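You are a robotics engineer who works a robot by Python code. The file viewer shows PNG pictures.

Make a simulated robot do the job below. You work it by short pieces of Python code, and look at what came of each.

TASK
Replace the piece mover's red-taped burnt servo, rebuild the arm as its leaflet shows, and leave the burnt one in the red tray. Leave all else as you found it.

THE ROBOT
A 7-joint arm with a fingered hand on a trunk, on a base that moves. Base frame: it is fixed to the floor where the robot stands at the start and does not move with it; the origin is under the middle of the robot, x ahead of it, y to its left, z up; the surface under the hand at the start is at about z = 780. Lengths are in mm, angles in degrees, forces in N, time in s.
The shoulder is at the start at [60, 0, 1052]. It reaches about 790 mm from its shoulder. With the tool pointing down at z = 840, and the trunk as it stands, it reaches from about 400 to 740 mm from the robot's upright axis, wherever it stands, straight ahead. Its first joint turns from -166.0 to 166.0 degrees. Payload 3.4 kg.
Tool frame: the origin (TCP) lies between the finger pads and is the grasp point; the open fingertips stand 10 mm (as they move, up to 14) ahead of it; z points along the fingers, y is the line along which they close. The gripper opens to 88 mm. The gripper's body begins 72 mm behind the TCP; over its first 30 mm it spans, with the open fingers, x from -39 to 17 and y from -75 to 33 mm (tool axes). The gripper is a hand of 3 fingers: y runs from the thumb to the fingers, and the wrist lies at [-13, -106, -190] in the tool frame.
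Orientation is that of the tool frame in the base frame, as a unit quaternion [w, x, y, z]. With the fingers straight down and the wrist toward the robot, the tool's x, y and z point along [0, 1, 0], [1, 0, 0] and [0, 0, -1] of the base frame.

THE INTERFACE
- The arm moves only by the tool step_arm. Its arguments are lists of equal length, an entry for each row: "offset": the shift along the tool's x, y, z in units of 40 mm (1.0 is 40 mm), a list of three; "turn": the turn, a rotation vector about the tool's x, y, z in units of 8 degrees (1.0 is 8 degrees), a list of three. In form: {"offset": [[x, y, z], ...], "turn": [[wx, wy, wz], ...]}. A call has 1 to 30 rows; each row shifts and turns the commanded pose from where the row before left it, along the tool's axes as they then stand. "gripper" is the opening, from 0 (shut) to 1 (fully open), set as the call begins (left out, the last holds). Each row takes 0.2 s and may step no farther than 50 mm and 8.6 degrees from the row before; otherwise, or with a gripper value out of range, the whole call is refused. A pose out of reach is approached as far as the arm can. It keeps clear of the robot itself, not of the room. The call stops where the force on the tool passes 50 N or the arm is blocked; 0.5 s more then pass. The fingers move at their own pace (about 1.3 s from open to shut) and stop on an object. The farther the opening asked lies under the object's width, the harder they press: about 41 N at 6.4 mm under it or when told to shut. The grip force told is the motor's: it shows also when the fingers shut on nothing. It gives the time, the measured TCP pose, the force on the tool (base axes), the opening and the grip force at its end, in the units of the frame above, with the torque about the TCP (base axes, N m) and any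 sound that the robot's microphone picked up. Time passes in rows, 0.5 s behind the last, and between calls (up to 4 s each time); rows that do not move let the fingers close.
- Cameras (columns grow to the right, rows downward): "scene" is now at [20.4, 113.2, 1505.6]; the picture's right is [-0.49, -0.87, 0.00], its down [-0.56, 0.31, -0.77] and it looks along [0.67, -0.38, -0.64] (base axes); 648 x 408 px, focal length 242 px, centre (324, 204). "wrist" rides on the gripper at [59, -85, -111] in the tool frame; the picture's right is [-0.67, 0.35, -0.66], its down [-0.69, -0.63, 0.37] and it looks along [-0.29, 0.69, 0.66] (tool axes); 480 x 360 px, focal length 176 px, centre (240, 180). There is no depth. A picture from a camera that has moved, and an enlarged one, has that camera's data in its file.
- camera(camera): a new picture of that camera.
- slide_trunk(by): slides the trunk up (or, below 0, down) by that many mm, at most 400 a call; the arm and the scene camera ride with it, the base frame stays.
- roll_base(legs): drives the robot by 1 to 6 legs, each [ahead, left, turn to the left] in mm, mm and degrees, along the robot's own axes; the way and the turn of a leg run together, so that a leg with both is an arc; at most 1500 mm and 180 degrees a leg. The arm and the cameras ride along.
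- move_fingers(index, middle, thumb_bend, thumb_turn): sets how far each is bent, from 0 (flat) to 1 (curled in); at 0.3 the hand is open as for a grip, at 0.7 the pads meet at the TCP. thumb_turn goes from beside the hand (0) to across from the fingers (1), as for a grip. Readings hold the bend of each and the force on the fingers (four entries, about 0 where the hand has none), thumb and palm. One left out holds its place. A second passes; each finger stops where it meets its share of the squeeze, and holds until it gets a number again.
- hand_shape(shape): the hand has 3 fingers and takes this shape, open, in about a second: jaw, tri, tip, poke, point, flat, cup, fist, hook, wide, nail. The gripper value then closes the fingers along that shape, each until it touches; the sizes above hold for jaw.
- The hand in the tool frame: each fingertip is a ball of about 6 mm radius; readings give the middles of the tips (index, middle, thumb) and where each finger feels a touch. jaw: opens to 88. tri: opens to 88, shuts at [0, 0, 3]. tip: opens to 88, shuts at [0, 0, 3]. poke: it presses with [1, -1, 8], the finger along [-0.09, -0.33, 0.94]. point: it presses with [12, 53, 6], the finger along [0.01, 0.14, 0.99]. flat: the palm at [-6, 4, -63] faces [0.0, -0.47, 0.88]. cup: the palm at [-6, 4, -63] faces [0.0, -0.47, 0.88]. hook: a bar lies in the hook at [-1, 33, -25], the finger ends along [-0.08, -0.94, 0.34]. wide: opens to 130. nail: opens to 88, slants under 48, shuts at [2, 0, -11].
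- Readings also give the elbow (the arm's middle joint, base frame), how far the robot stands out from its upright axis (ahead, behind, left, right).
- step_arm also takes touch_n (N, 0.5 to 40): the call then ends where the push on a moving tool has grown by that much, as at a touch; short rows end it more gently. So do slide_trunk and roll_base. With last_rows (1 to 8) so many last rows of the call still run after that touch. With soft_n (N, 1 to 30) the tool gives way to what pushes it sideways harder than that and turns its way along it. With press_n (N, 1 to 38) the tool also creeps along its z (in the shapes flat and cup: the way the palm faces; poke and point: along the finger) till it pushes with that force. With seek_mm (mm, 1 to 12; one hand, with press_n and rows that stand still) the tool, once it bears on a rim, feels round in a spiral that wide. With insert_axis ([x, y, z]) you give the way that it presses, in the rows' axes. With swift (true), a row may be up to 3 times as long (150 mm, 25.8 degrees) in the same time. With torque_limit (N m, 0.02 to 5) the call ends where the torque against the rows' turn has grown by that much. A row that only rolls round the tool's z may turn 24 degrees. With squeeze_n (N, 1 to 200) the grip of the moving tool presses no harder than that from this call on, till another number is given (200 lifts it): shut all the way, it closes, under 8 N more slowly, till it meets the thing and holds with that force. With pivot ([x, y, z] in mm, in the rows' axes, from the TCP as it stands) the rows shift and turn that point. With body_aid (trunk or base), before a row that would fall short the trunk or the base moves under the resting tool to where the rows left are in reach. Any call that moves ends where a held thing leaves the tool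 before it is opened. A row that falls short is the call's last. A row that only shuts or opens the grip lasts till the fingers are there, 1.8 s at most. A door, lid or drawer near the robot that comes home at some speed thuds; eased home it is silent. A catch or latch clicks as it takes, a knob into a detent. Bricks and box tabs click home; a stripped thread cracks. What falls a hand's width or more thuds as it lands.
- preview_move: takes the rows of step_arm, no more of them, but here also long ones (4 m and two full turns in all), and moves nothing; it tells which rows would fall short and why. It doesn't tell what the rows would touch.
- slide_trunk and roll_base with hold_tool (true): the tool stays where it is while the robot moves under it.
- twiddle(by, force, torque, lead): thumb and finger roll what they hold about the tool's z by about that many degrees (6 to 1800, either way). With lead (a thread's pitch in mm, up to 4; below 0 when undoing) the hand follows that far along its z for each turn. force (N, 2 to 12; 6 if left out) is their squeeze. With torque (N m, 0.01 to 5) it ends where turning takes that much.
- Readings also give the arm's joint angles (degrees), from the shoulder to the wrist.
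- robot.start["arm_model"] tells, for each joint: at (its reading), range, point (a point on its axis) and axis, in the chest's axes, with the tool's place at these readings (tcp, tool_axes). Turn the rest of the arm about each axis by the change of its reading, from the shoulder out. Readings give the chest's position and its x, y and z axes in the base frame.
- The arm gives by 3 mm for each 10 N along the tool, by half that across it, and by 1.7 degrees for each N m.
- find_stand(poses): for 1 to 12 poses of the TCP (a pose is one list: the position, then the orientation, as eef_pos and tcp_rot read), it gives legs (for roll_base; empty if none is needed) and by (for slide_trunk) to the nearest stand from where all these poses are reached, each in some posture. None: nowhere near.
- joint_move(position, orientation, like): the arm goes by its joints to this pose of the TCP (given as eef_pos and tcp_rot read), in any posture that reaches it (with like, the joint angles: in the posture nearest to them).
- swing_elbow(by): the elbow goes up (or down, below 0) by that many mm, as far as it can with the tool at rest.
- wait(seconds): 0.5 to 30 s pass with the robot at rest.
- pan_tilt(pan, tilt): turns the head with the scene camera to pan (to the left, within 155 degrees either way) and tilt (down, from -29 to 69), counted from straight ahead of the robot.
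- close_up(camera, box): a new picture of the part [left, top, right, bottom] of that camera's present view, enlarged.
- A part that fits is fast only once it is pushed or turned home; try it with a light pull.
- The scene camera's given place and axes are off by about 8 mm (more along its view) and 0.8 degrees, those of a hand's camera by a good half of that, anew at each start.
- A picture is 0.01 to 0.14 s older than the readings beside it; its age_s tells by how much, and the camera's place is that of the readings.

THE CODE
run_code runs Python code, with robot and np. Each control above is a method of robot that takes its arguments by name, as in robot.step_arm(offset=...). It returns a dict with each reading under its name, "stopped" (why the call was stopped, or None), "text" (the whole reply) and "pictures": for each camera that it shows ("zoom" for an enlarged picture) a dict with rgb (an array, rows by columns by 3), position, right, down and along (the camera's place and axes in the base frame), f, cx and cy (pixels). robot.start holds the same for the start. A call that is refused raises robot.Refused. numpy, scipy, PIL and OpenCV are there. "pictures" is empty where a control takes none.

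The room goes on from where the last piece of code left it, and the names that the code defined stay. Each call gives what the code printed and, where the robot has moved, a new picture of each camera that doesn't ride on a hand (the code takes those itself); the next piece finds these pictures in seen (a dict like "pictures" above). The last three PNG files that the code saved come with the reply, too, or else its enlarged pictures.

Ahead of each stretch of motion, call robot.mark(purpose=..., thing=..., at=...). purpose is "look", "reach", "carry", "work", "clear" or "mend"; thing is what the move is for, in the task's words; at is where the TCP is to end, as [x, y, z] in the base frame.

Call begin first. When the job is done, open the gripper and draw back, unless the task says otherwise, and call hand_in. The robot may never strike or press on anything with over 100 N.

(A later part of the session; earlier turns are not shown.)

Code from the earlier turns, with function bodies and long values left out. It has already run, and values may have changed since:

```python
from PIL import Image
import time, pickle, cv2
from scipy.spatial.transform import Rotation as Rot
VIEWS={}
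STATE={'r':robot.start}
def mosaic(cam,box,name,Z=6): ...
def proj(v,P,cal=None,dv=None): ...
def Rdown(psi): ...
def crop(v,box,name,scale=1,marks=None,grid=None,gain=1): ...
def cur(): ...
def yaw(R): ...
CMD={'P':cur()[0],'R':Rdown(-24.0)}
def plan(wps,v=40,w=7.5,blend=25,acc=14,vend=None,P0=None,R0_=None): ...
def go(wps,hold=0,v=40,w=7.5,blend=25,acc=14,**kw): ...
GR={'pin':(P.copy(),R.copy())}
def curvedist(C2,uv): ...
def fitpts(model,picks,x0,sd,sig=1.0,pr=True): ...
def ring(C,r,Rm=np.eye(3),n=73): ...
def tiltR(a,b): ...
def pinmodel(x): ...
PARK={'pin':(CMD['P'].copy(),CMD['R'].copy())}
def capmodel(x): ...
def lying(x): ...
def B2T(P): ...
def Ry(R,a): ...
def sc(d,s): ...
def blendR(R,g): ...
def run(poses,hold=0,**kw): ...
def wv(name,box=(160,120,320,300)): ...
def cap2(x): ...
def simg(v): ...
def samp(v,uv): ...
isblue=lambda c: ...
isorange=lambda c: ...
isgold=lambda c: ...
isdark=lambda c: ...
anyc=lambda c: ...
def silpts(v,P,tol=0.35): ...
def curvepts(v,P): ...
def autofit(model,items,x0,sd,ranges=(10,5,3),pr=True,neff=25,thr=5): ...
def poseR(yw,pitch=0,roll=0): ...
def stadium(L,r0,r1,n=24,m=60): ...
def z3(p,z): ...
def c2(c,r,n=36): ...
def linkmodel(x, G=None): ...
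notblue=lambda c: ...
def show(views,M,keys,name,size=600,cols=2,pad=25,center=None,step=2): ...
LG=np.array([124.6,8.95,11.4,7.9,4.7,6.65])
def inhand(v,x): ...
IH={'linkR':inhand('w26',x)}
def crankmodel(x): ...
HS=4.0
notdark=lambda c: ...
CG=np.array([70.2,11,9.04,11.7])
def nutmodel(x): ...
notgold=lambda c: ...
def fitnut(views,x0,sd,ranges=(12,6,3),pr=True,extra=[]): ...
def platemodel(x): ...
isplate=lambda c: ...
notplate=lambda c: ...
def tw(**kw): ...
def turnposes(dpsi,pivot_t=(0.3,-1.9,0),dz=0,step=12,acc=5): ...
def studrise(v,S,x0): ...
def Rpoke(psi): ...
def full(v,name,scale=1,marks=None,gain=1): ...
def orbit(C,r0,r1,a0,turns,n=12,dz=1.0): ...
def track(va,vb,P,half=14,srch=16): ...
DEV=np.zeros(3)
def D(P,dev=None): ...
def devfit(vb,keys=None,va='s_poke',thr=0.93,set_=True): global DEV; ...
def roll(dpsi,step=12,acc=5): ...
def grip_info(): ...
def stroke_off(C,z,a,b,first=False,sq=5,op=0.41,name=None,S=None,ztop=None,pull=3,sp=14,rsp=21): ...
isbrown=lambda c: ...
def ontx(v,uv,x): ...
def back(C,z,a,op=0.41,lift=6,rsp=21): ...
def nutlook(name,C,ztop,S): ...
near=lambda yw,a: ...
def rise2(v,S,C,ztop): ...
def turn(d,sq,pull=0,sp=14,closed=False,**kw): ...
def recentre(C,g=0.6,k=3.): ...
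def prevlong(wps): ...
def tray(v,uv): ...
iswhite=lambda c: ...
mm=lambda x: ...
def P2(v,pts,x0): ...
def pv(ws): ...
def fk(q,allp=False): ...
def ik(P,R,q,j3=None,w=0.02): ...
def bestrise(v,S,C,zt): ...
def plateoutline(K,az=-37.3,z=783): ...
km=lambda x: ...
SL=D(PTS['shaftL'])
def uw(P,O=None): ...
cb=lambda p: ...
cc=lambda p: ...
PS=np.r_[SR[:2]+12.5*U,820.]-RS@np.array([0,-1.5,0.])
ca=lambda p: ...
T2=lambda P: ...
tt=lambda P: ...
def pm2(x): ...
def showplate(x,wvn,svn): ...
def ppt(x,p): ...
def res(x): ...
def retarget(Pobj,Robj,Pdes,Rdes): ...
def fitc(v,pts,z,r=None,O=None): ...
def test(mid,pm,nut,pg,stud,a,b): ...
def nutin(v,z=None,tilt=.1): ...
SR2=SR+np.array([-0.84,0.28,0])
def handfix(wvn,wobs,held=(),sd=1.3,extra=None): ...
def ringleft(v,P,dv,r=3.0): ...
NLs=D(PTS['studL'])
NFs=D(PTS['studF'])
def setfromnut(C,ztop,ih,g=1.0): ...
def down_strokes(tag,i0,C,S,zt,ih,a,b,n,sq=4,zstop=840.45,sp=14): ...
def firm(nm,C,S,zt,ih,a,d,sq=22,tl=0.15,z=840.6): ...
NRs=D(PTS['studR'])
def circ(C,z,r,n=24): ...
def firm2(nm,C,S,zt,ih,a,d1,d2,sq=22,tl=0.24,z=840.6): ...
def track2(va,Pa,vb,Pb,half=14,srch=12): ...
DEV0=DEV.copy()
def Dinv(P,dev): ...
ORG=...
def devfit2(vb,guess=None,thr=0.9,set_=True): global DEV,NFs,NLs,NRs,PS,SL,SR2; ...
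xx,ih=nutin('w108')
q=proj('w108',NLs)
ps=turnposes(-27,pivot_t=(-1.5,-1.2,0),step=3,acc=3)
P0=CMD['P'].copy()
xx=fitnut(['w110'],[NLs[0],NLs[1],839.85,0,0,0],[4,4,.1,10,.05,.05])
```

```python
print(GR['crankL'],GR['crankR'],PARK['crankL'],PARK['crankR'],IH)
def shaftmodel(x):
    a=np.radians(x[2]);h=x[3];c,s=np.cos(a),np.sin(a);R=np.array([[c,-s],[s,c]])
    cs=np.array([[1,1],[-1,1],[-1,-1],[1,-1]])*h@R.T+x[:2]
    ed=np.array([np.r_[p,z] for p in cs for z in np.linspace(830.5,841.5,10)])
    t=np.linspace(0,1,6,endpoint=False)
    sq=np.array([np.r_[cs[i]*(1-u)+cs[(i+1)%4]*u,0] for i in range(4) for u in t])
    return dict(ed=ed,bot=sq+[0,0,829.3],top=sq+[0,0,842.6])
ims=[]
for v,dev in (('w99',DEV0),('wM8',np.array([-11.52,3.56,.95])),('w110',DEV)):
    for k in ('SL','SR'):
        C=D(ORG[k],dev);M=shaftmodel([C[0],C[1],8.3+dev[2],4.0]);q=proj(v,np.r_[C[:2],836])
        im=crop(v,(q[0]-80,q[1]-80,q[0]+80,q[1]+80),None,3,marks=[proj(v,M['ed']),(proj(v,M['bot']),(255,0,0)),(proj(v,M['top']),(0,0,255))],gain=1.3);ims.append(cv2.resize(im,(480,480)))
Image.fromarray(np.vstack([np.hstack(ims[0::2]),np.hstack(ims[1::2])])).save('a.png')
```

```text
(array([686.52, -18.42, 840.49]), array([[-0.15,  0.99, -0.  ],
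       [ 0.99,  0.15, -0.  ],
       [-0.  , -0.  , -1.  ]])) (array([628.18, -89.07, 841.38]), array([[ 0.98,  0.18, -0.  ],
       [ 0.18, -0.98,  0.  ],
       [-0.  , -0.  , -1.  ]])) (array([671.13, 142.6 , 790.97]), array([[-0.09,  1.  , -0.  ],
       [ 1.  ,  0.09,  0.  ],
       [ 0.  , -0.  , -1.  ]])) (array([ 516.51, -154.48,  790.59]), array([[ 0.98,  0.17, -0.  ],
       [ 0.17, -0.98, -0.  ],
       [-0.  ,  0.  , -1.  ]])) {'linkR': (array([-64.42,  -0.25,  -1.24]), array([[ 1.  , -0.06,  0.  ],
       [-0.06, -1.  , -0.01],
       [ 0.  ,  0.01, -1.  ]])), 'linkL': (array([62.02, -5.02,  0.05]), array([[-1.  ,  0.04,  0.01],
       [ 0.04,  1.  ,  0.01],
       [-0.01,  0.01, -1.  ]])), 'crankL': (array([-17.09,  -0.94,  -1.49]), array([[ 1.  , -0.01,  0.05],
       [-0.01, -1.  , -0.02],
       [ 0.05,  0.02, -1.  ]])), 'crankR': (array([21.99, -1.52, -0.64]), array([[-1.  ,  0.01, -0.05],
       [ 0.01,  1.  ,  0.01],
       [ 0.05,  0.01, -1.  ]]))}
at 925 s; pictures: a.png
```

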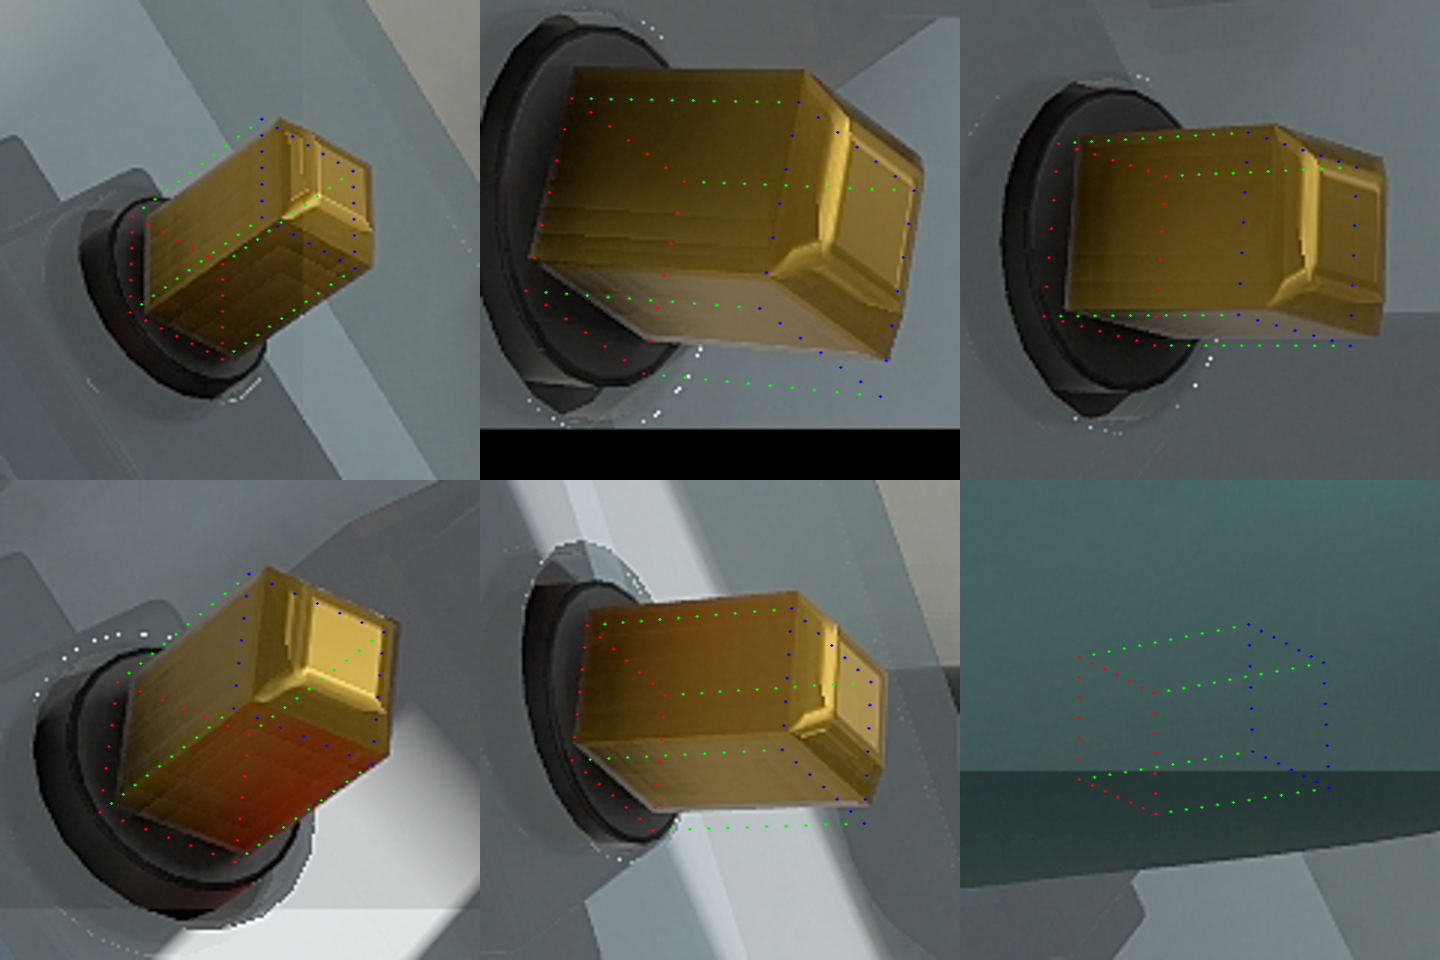

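```python
def shaftmodel(x):
    # x,y,ztop,yaw,[h,dz shoulder,h top]
    G=x[4:] if len(x)>4 else SG
    a=np.radians(x[3]);c,s=np.cos(a),np.sin(a);R=np.array([[c,-s],[s,c]])
    u=np.array([[1,1],[-1,1],[-1,-1],[1,-1]])@R.T;t=np.linspace(0,1,7,endpoint=False)
    sq=lambda h,z:np.array([np.r_[x[:2]+h*(u[i]*(1-w)+u[(i+1)%4]*w),z] for i in range(4) for w in t])
    ed=np.array([np.r_[x[:2]+p*G[0],z] for p in u for z in np.linspace(x[2]-14.5,x[2]-G[1]-.5,12)])
    return dict(body=np.vstack([ed,sq(G[0],x[2]-15.0),sq(G[0],x[2]-G[1]),sq(G[2],x[2])]),T=np.r_[x[:3]])
SG=np.array([3.9,1.7,2.7]);ims=[]
for v,dev,ks in (('w99',DEV0,('SL','SR')),('wM8',np.array([-11.52,3.56,.95]),('SL','SR')),('w110',DEV,('SL',)),('w109',DEV,('SL',))):
    for k in ks:
        C=D(ORG[k],dev)
        x=autofit(shaftmodel,[(v,'body','sil',isgold,None)],np.r_[C[:2],844.4,8.3+dev[2],SG],[2,2,.2,5,.2,.4,.4],ranges=(14,8,4,3))
        print('   ',v,k,'yaw-dev',round(x[3]-dev[2],2),x[:2]-C[:2])
        q=proj(v,np.r_[x[:2],837]);M=shaftmodel(x)
        ims.append(cv2.resize(crop(v,(q[0]-80,q[1]-80,q[0]+80,q[1]+80),None,3,marks=[proj(v,M['body'])],gain=1.3),(480,480)))
Image.fromarray(np.vstack([np.hstack(ims[:3]),np.hstack(ims[3:])])).save('a.png')
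```

```text
auto [686.64 -35.54 844.42   8.49   3.96   1.65   2.92] sd [0.17 0.27 0.2  2.24 0.05 0.32 0.16] [('w99', 'body', 54, 0.2)]
    w99 SL yaw-dev 8.97 [1.02 0.42]
auto [649.55 -83.39 844.4    7.78   3.9    1.8    2.53] sd [0.12 0.2  0.2  2.08 0.04 0.22 0.16] [('w99', 'body', 51, 0.2)]
    w99 SR yaw-dev 8.27 [0.56 0.37]
auto [675.48 -31.56 844.41   9.93   3.92   1.52   2.82] sd [0.22 0.14 0.2  1.36 0.05 0.22 0.15] [('wM8', 'body', 49, 0.1)]
    wM8 SL yaw-dev 8.98 [ 0.64 -1.21]
auto [639.87 -79.84 844.39   7.87   3.94   1.74   2.35] sd [0.29 0.23 0.2  2.06 0.05 0.23 0.17] [('wM8', 'body', 63, 0.3)]
    wM8 SR yaw-dev 6.92 [ 0.44 -0.78]
auto [672.14 -29.59 844.41  10.73   3.61   1.75   3.14] sd [0.24 0.11 0.2  1.2  0.06 0.33 0.1 ] [('w110', 'body', 57, 0.3)]
    w110 SL yaw-dev 9.3 [-0.94 -1.31]
auto [673.02 -30.27 844.43  10.05   4.     1.46   2.88] sd [0.24 0.12 0.2  1.03 0.06 0.21 0.14] [('w109', 'body', 40, 0.2)]
    w109 SL yaw-dev 8.63 [-0.06 -1.99]
at 925 s; pictures: a.png
```

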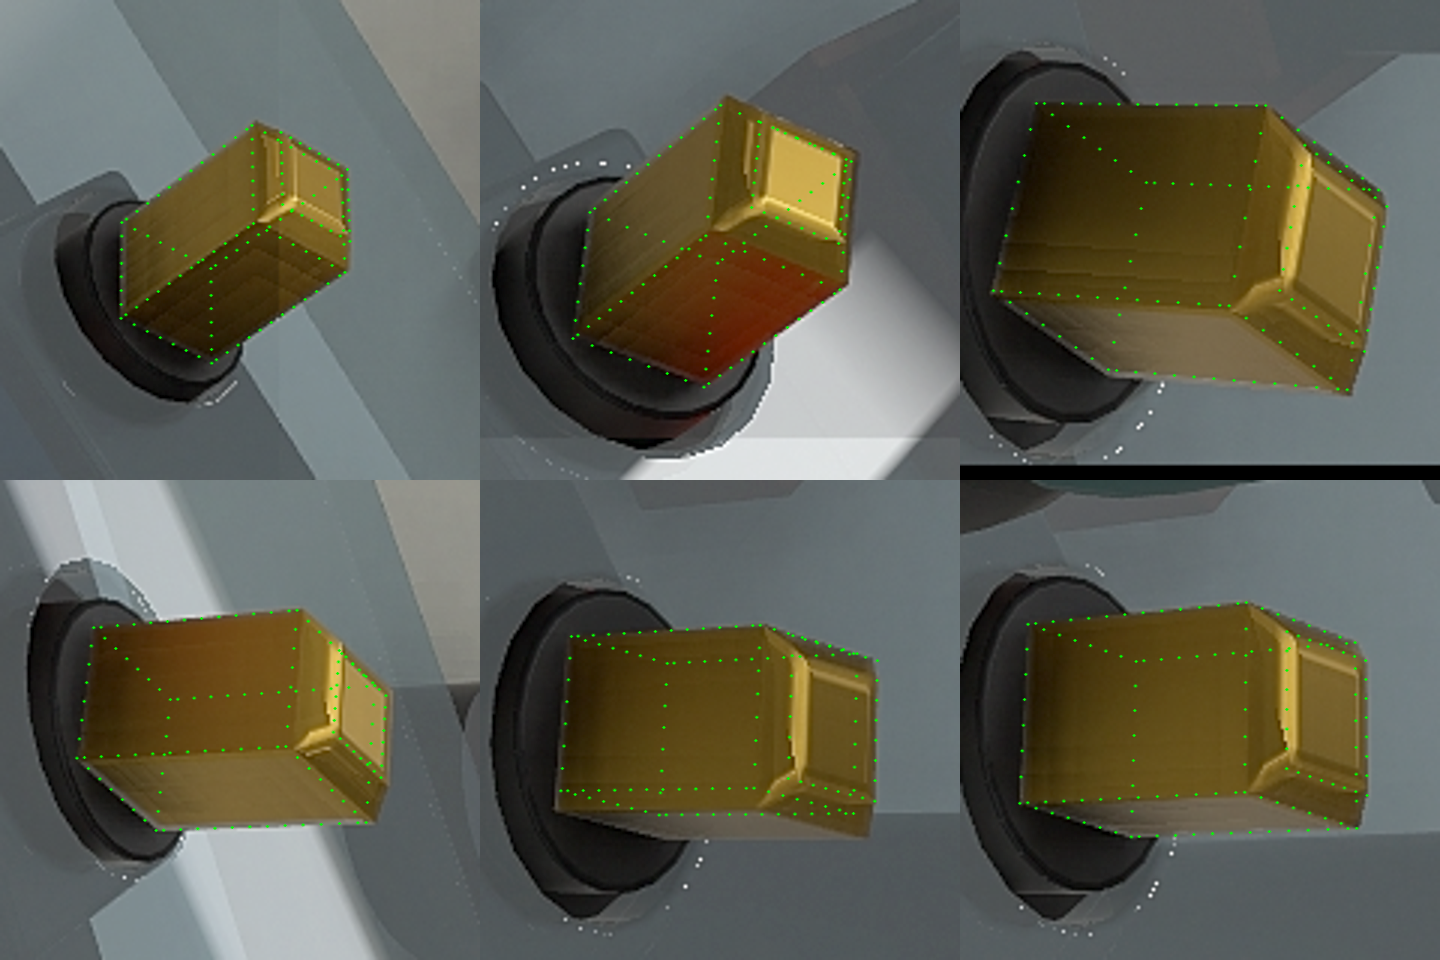

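```python
print([(k,round(v['state']['clock']),v['tcp'].round(0)) for k,v in VIEWS.items() if 'state' in v and 100<v['state']['clock']<140])
ims=[cv2.resize(VIEWS[k]['rgb'],(640,720),interpolation=cv2.INTER_AREA) for k in('w35','w36','w37')]
Image.fromarray(np.hstack(ims)).save('a.png');full('s35','b.png',1.5)
print(CG,HS,LG)
```

```text
[('w33', 102, array([688., -18., 863.])), ('w34', 105, array([687., -18., 841.])), ('w35', 110, array([687., -18., 864.])), ('s35', 110, array([688., -18., 864.])), ('w36', 114, array([671., 143., 791.])), ('w37', 115, array([671., 143., 791.])), ('w38', 119, array([629., -89., 864.])), ('w39', 124, array([628., -89., 841.])), ('w40', 131, array([628., -89., 865.])), ('w41', 136, array([ 517., -154.,  791.])), ('w42', 139, array([ 673., -131.,  867.]))]
[70.2  11.    9.04 11.7 ] 4.0 [124.6    8.95  11.4    7.9    4.7    6.65]
at 925 s; pictures: a.png, b.png
```

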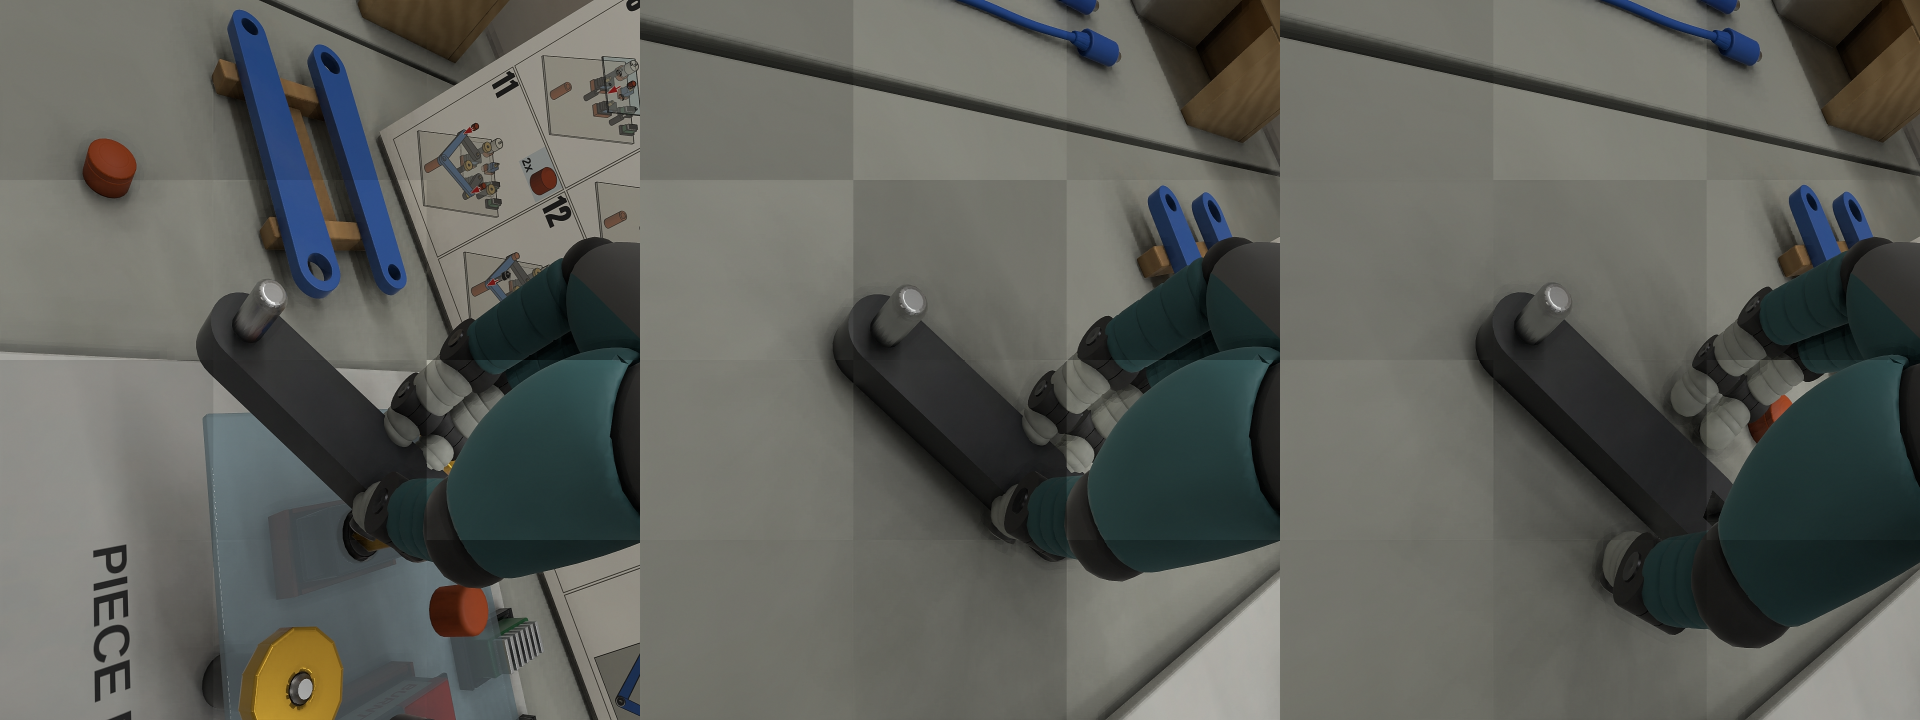

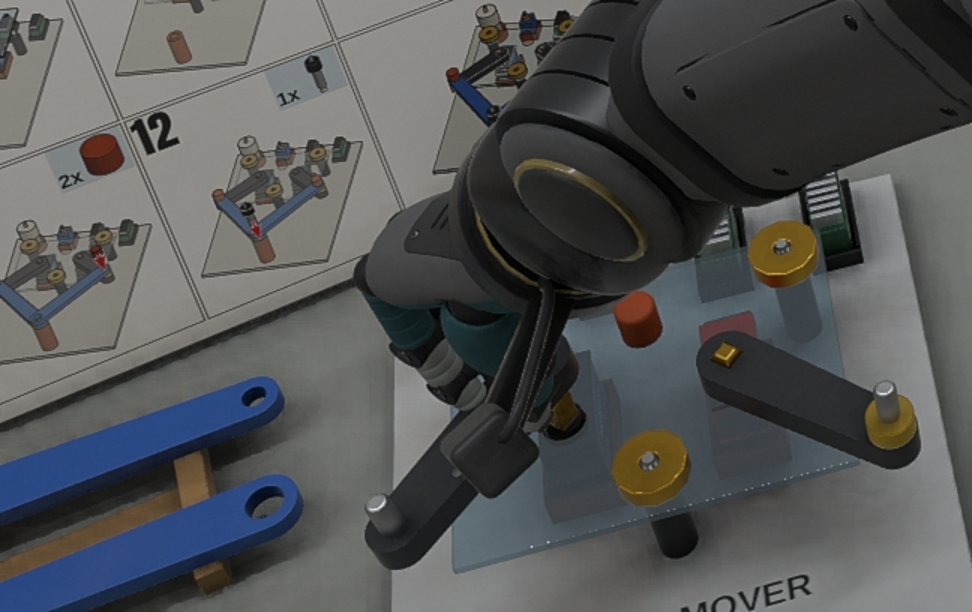

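```python
SG=np.array([3.93,1.65,2.8])
P,R=PARK['crankL'];S0=P+R@IH['crankL'][0];print(S0)
xc=autofit(crankmodel,[('w37','body','sil',isdark,notdark)],np.r_[S0[:2],791.8,95,0,0],[2,2,.2,3,.1,.1])
xc2=autofit(crankmodel,[('s97','body','sil',isdark,notdark)],xc,[2,2,.2,3,.1,.1]) if proj('s97',xc[:3])[1]<800 else xc
psi=xc2[3]-90;Rg=Rdown(psi)
Ph=np.r_[xc2[:2],811]-Rg@[-9,-1,0];P0=CMD['P'].copy()
ps=plan([(P0+[0,0,18],Rdown(-94)),(Ph*[1,1,0]+[0,0,872],Rg),(Ph,Rg)],v=38,w=7.5,blend=[10,35],acc=10)
print(len(ps),pv(ps));assert 'every' in pv(ps)
robot.mark(purpose='reach',thing='left crank',at=(Ph-[0,0,20]).tolist())
r=run(ps,hold=1,gripper=0.42);grip_info()
wv('w111');xc=autofit(crankmodel,[('w111','body','sil',isdark,notdark),('w111','sq','curve',anyc,None)],xc2,[2,2,.2,3,.1,.1])
M=crankmodel(xc);full('w111','a.png',1,marks=[proj('w111',M['top']),(proj('w111',M['sq']),(255,0,0))],gain=1.3)
```

```text
[671.69 125.49 792.46]
auto [671.56 125.44 791.8   94.8   -0.     0.  ] sd [0.18 0.11 0.2  0.18 0.1  0.1 ] [('w37', 'body', 7, 0.4)]
auto [671.45 125.81 791.78  96.72  -0.    -0.  ] sd [0.19 0.17 0.2  0.22 0.1  0.1 ] [('s97', 'body', 59, 0.1)]
20 every row is in reach
t 930.1 stop: None | P [673.3 135.  810.6] est [672.73 134.96 810.72] yaw 6.49 tilt [-0.16 -0.01] err [ 1.91  0.13 -0.4 ] F [ 0.8 -0.3  0.6] T [-0.01, 0.0, 0.01] w 36.1 ff 0.1
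   tips [4.9, 24.6, 2.9] [0.1, -25.0, 3.2] touch None ff 0.0 0.0 J [-32.3, 34.3, 1.8, 111.1, 48.0, -3.7, -45.9] 
auto [671.55 125.69 791.79  96.49  -0.    -0.  ] sd [0.13 0.1  0.2  1.16 0.1  0.1 ] [('w111', 'sq', 28, 1.3)]
at 930 s; pictures: scene, a.png
```

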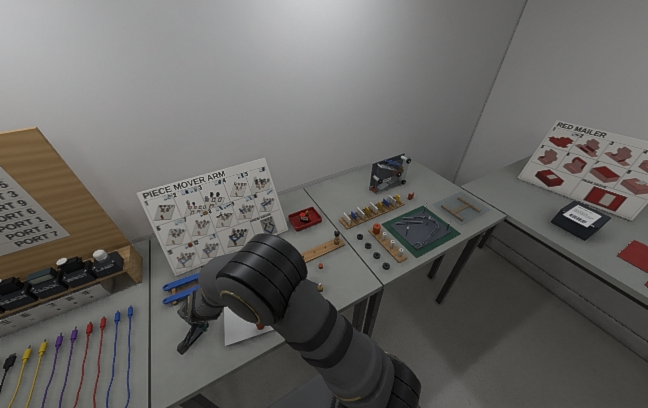

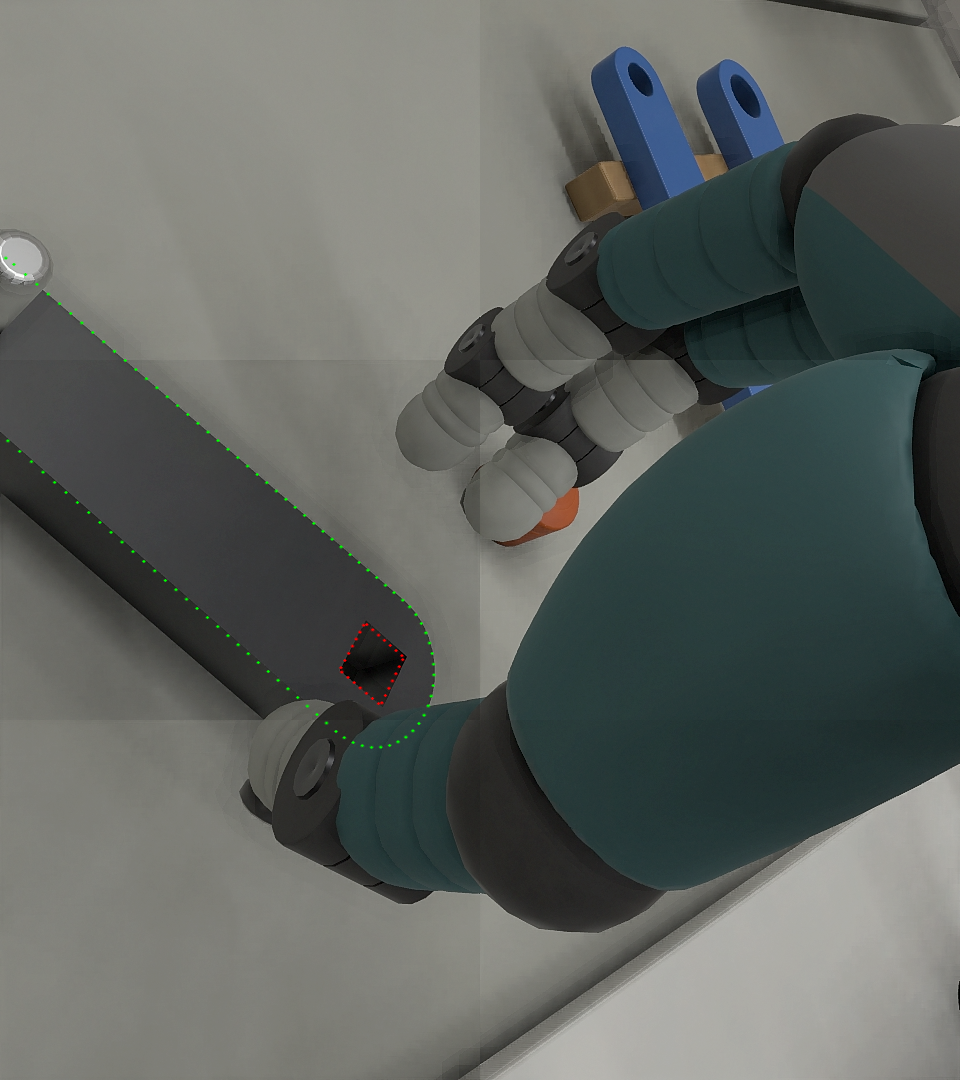

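```python
Pg=np.r_[xc[:2],791.0]-Rg@[-9,-1.2,0]
r=go([(Pg,Rg)],v=9,acc=5,touch_n=3)
r=run([],hold=2,gripper=0,squeeze_n=12);grip_info()
isd2=lambda c:(c.max(-1)<85)&(c.max(-1)-c.min(-1)<14)
notd2=lambda c:(c.max(-1)>=85)|(c.max(-1)-c.min(-1)>=22)
def crankfit(v,x0,sd,sq=True,extra=[],ranges=(10,5,3)):
    return autofit(crankmodel,[(v,'body','sil',isd2,notd2)]+([(v,'sq','curve',anyc,None)] if sq else [])+extra,x0,sd,ranges=ranges)
wv('w112',box=(160,120,320,300));xc=crankfit('w112',xc,[2,2,.2,3,.1,.1]);print(inhand('w112',xc))
M=crankmodel(xc);full('w112','a.png',1,marks=[proj('w112',M['top']),(proj('w112',M['sq']),(255,0,0))],gain=1.3)
```

```text
t 931.7 stop: None | P [670.6 134.8 792.1] est [671.36 134.78 791.33] yaw 6.49 tilt [-0.16 -0.01] err [-1.09  0.03  1.1 ] F [-0.4 -0.2  0.2] T [0.01, 0.0, -0.01] w 36.1 ff 0.0
t 933.4 stop: None | P [670.8 134.4 792.1] est [671.23 134.69 791.51] yaw 6.49 tilt [-0.16 -0.01] err [-0.56 -0.38  0.77] F [ 0.16 -0.11 -0.11] T [-0.04, -0.01, 0.0] w 12.6 ff 12.0
  >> ['touch: [[6.1, 7.6, 2.7], [-9.4, 8.0, 4.5], [0.3, -10.8, 2.3]]']
   tips [5.3, 10.6, 3.4] [0.3, -13.5, 2.8] touch [[6.1, 7.6, 2.7], [-9.4, 8.0, 4.5], [0.3, -10.8, 2.3]] ff 7.1 0.1 J [-24.3, 37.9, 10.7, 111.0, 48.8, -8.6, -50.7] 
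auto [670.73 126.15 791.71  95.85   0.01  -0.  ] sd [0.19 0.1  0.18 0.19 0.1  0.1 ] [('w112', 'body', 17, 1.0), ('w112', 'sq', 11, 0.4)]
(array([-8.3 , -1.35, -0.32]), array([[ 1.  ,  0.01,  0.  ],
       [ 0.01, -1.  , -0.  ],
       [ 0.  ,  0.  , -1.  ]]))
at 933 s; pictures: scene, a.png
```

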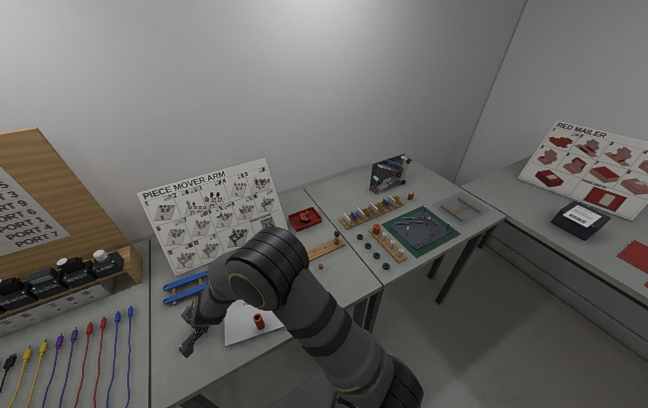

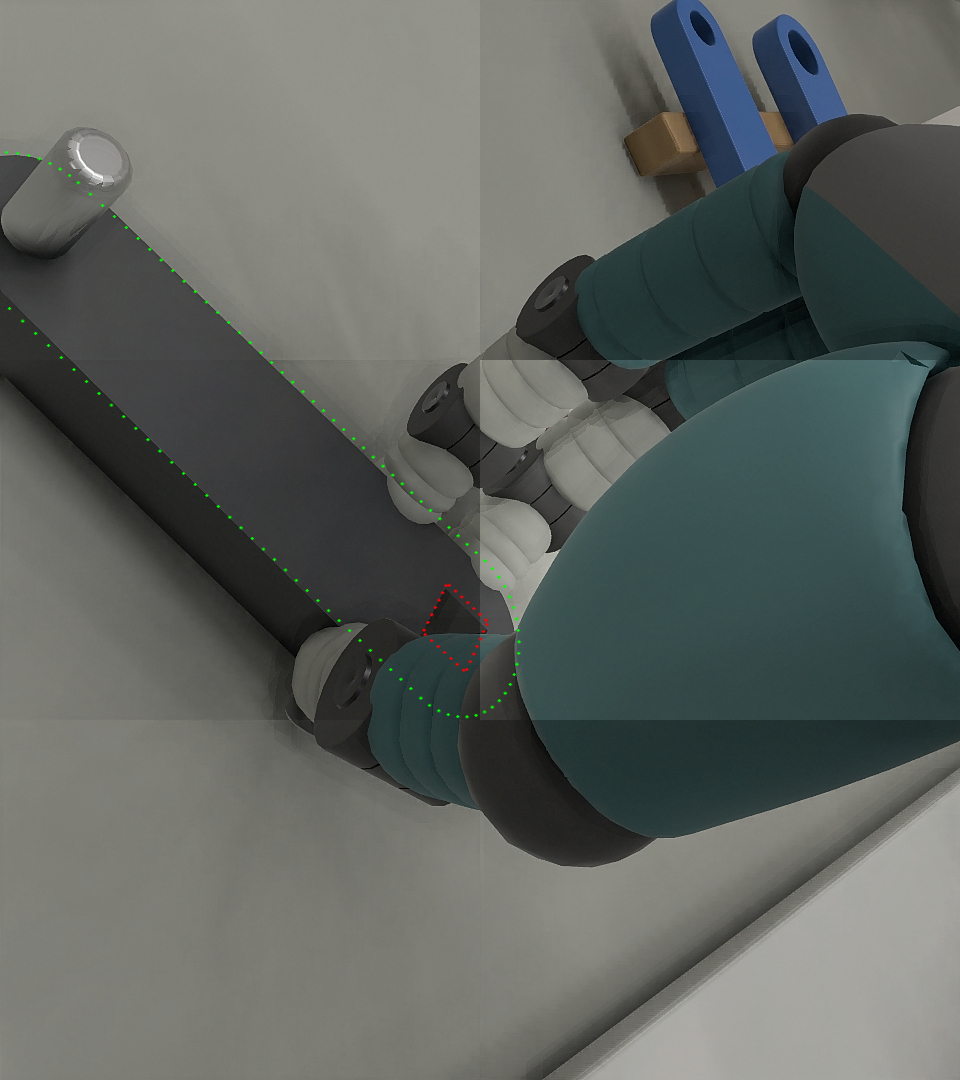

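```python
YL=98.7+DEV[2];YR=187.9+DEV[2]
Pt,Rt=retarget(xc[:3],poseR(*xc[3:6]),np.r_[SL[:2],862.5],poseR(YL));Rt=Rdown(yaw(Rt));print(Pt,yaw(Rt))
P0=CMD['P'].copy()
ps=plan([(P0*[1,1,0]+[0,0,866],Rg),(Pt*[1,1,0]+[0,0,868],Rt),(Pt,Rt)],v=30,w=7.5,blend=[35,5],acc=8)
print(len(ps),pv(ps));assert 'every' in pv(ps)
robot.mark(purpose='carry',thing='left crank',at=(Pt-[0,0,21]).tolist())
ihc=inhand('w112',xc)
r=run(ps,hold=1);grip_info()
def heldx(v,ih):
    V=VIEWS[v];return np.r_[V['tcp']+V['R']@ih[0],Rot.from_matrix(V['R']@ih[1]).as_euler('ZYX',degrees=True)]
wv('w113',box=(120,120,360,300));x0=heldx('w113',ihc);xc=crankfit('w113',x0,[1,1,.7,2,4,2]);print(x0,inhand('w113',xc))
mosaic('scene',[160,220,376,356],'s113')
M=crankmodel(xc);Ms=shaftmodel(np.r_[SL[:2],844.4,YL]);full('w113','a.png',1,marks=[proj('w113',M['top']),(proj('w113',M['sq']),(255,0,0)),(proj('w113',Ms['body']),(0,255,255))],gain=1.4)
crop('s113',(300,150,750,500),'b.png',2.4,marks=[proj('s113',M['top']),(proj('s113',M['sq']),(255,0,0)),(proj('s113',Ms['body']),(0,255,255))],gain=1.4)
```

```text
[672.83 -19.87 862.2 ] 10.940172076654216
12 every row is in reach
t 936.3 stop: None | P [671.4 -20.7 862. ] est [671.98 -20.37 862.08] yaw 11.03 tilt [-0.18  0.15] err [-1.43 -0.83 -0.2 ] F [-0.3 -0.3 -1.3] T [-0.02, 0.02, 0.01] w 12.6 ff 11.8
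  >> ['touch: [[5.9, 8.3, 2.9], [-9.2, 6.9, 2.6], [0.1, -11.0, 2.8]]']
   tips [5.3, 10.6, 3.4] [-0.3, -15.2, 2.8] touch [[5.9, 8.3, 2.9], [-9.2, 6.9, 2.6], [0.1, -11.0, 2.8]] ff 6.9 0.0 J [-9.5, 27.8, -0.2, 109.3, 60.7, 17.6, -80.3] 
auto [672.57 -29.26 861.07  99.21   1.58   0.96] sd [0.23 0.11 0.29 0.36 0.5  0.95] [('w113', 'body', 81, 0.5), ('w113', 'sq', 15, 0.1)]
[672.69 -28.79 861.94 100.21  -0.09   0.1 ] (array([-8.75, -1.55,  0.55]), array([[ 1.  ,  0.03,  0.03],
       [ 0.03, -1.  ,  0.01],
       [ 0.03, -0.01, -1.  ]]))
at 936 s; pictures: scene, a.png, b.png
```

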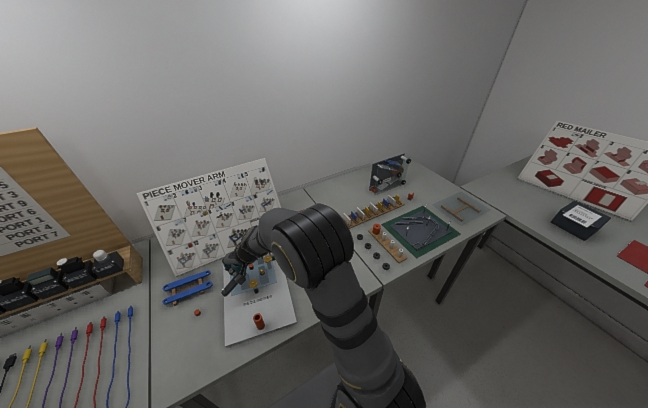

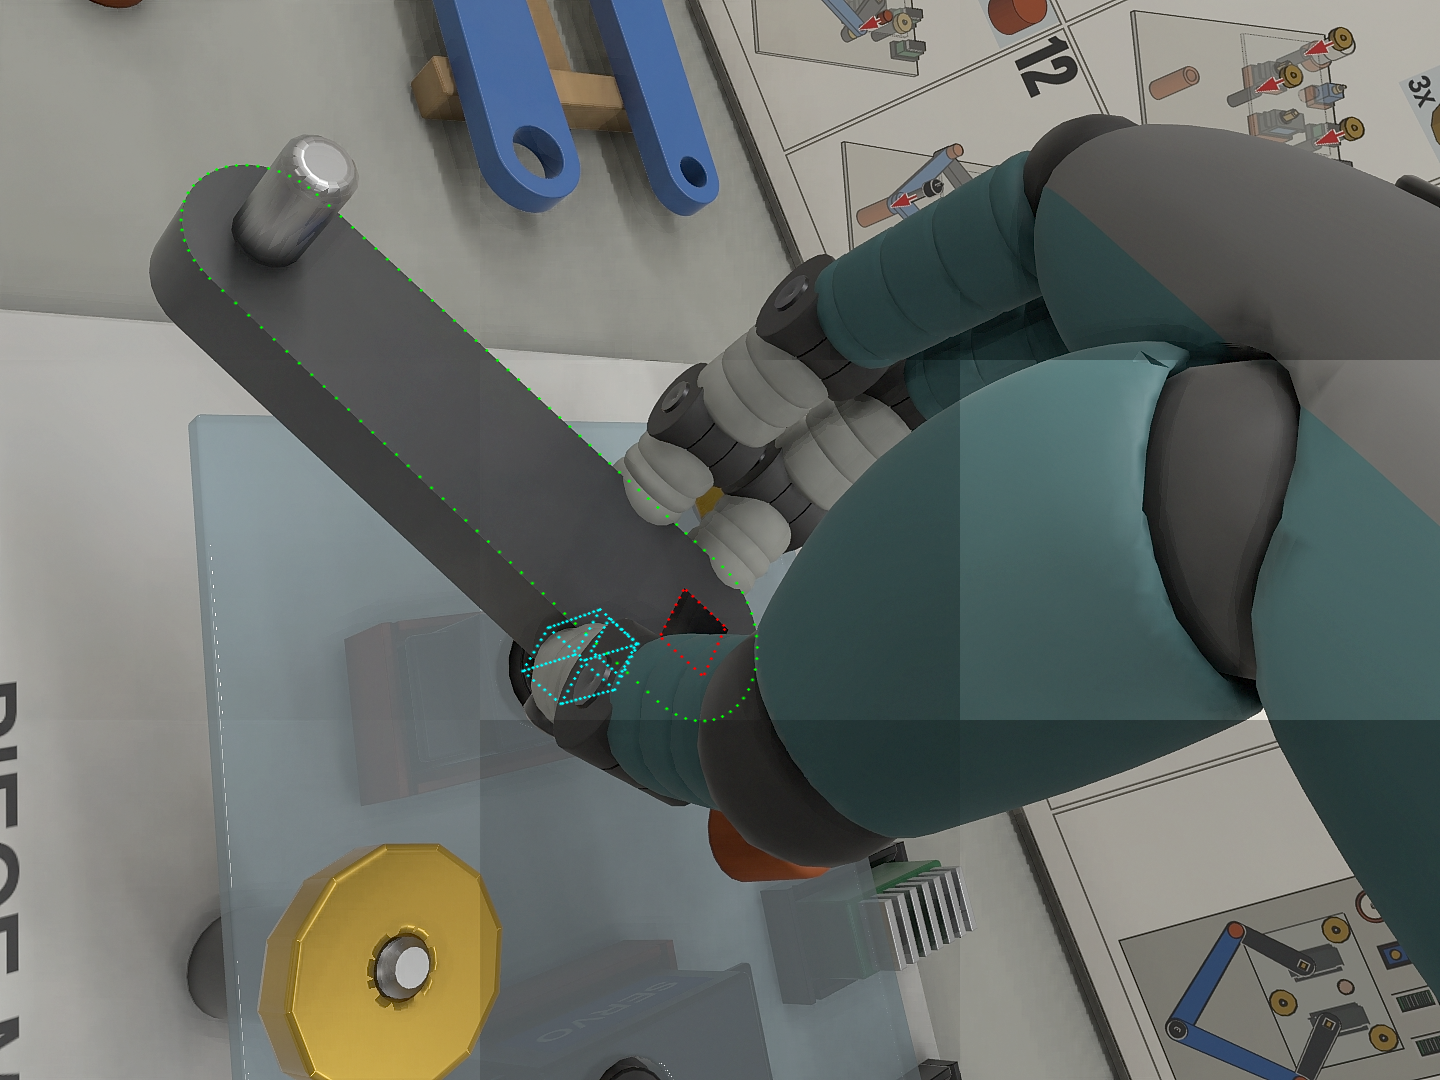

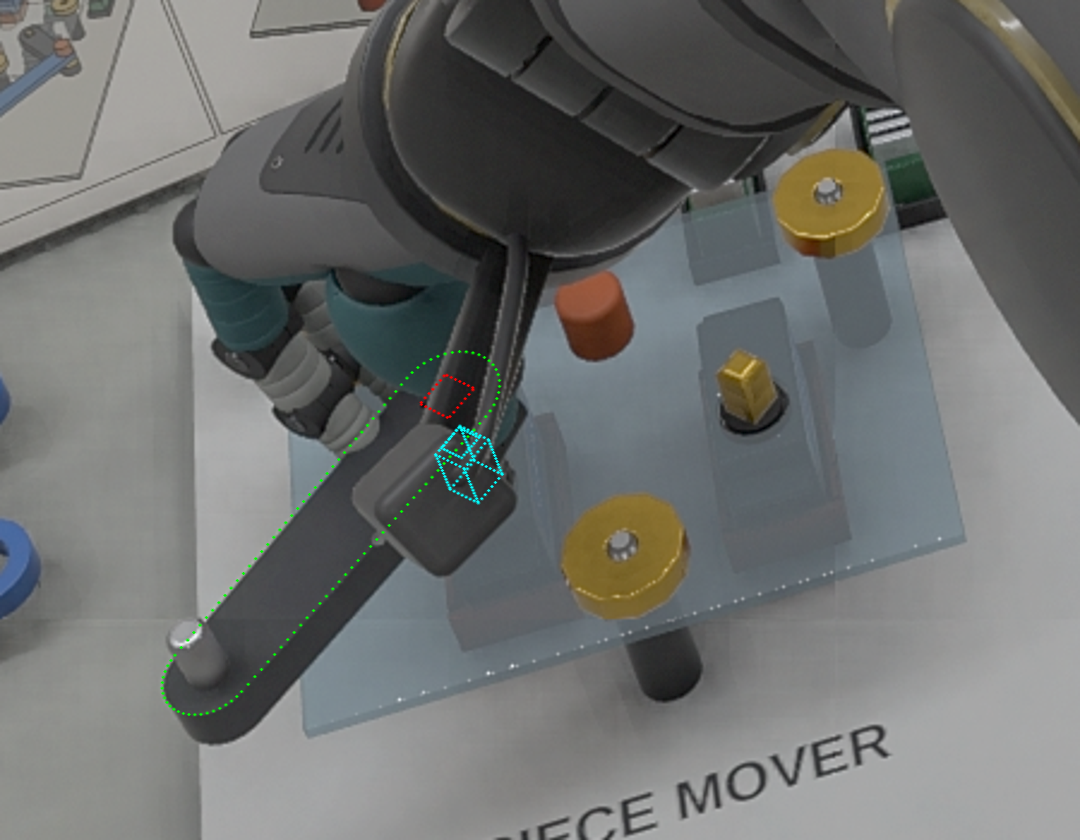

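```python
devfit2('s113',set_=False)
def fixedparts():
    return dict(nutF=nutmodel(np.r_[NFs[:2],839.84,24+DEV[2]+.5,0,0])['body'],nutR=nutmodel(np.r_[NRs[:2],839.85,12.2+DEV[2]+.5,0,0])['body'],nutL=nutmodel(np.r_[NLs[:2],839.8,23.3+DEV[2],0,0])['body'],
      studF=z3(c2(NFs[:2],1.97,24),842.),studR=z3(c2(NRs[:2],1.97,24),842.),studL=z3(c2(NLs[:2],1.97,24),842.),
      shaftL=shaftmodel(np.r_[SL[:2],844.4,YL])['body'],shaftR=shaftmodel(np.r_[SR2[:2],844.4,YR])['body'],
      post=z3(c2(PS[:2],6.3,30),842.))
def joint(model,wvn,svn,x0,sd,witems,sitems,FP=None,ranges=(10,5,3,3),sdd=1.3,sde=0.6):
    FP=fixedparts() if FP is None else FP;n=len(x0)
    def m(x):
        d,e=x[n:n+3],x[n+3:];M=model(x[:n]);o={}
        for k,P in M.items(): o['w'+k]=P;o['s'+k]=P+d+e
        for k,P in FP.items(): o['w'+k]=P-d;o['s'+k]=P+e
        return o
    it=[(wvn,'w'+k,a,b,c) for k,a,b,c in witems]+[(svn,'s'+k,a,b,c) for k,a,b,c in sitems]
    x=autofit(m,it,np.r_[x0,np.zeros(6)],np.r_[sd,[sdd]*3,[sde]*3],ranges=ranges)
    xo=x[:n].copy();xo[:3]+=x[n:n+3];return xo,x[n:n+3],m(x)
G_=lambda k:(k,'sil',isgold,None)
C_=lambda k:(k,'curve',anyc,None)
xo,d,M=joint(crankmodel,'w113','s113',xc,[1,1,1,2,3,1.5],[('body','sil',isd2,notd2),C_('sq'),G_('nutF'),C_('studF')],[('body','sil',isd2,notd2),G_('nutF'),G_('nutR'),G_('shaftR')])
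print(xo,d,SL)
full('w113','a.png',1,marks=[proj('w113',M['wtop']),(proj('w113',M['wsq']),(255,0,0)),(proj('w113',np.vstack([M['wnutF'],M['wstudF'],z3(c2(SL[:2],7.5),829.3)-d])),(0,255,255))],gain=1.4)
crop('s113',(300,150,750,500),'b.png',2.4,marks=[proj('s113',M['sbody']),(proj('s113',np.vstack([M['snutF'],M['snutR'],M['sshaftR']])),(0,255,255))],gain=1.4)
```

```text
dev [-13.1    5.36   1.43] fixed off [0. 0. 0.] 0 {'bFL': 0.03, 'bFR': 0.08, 'post': 0.07, 'txt': 0.02, 'txt2': 0.09, 'studF': 0.07, 'shaftR': 0.13}
auto [672.81 -29.38 860.77  99.62   0.94   1.26  -0.15   0.26  -0.55   0.38  -0.23  -0.36] sd [0.18 0.07 0.22 0.26 0.37 0.81 0.08 0.1  0.22 0.28 0.15 0.41] [('w113', 'wbody', 82, 0.4), ('w113', 'wsq', 14, 0.2), ('w113', 'wnutF', 50, 0.6), ('w113', 'wstudF', 24, 0.1), ('s113', 'sbody', 77, 0.2), ('s113', 'snutF', 77, 0.4), ('s113', 'snutR', 77, 0.3), ('s113', 'sshaftR', 60, 0.3)]
[672.66 -29.12 860.21  99.62   0.94   1.26] [-0.15  0.26 -0.55] [673.08 -28.28 844.68]
at 936 s; pictures: a.png, b.png
```

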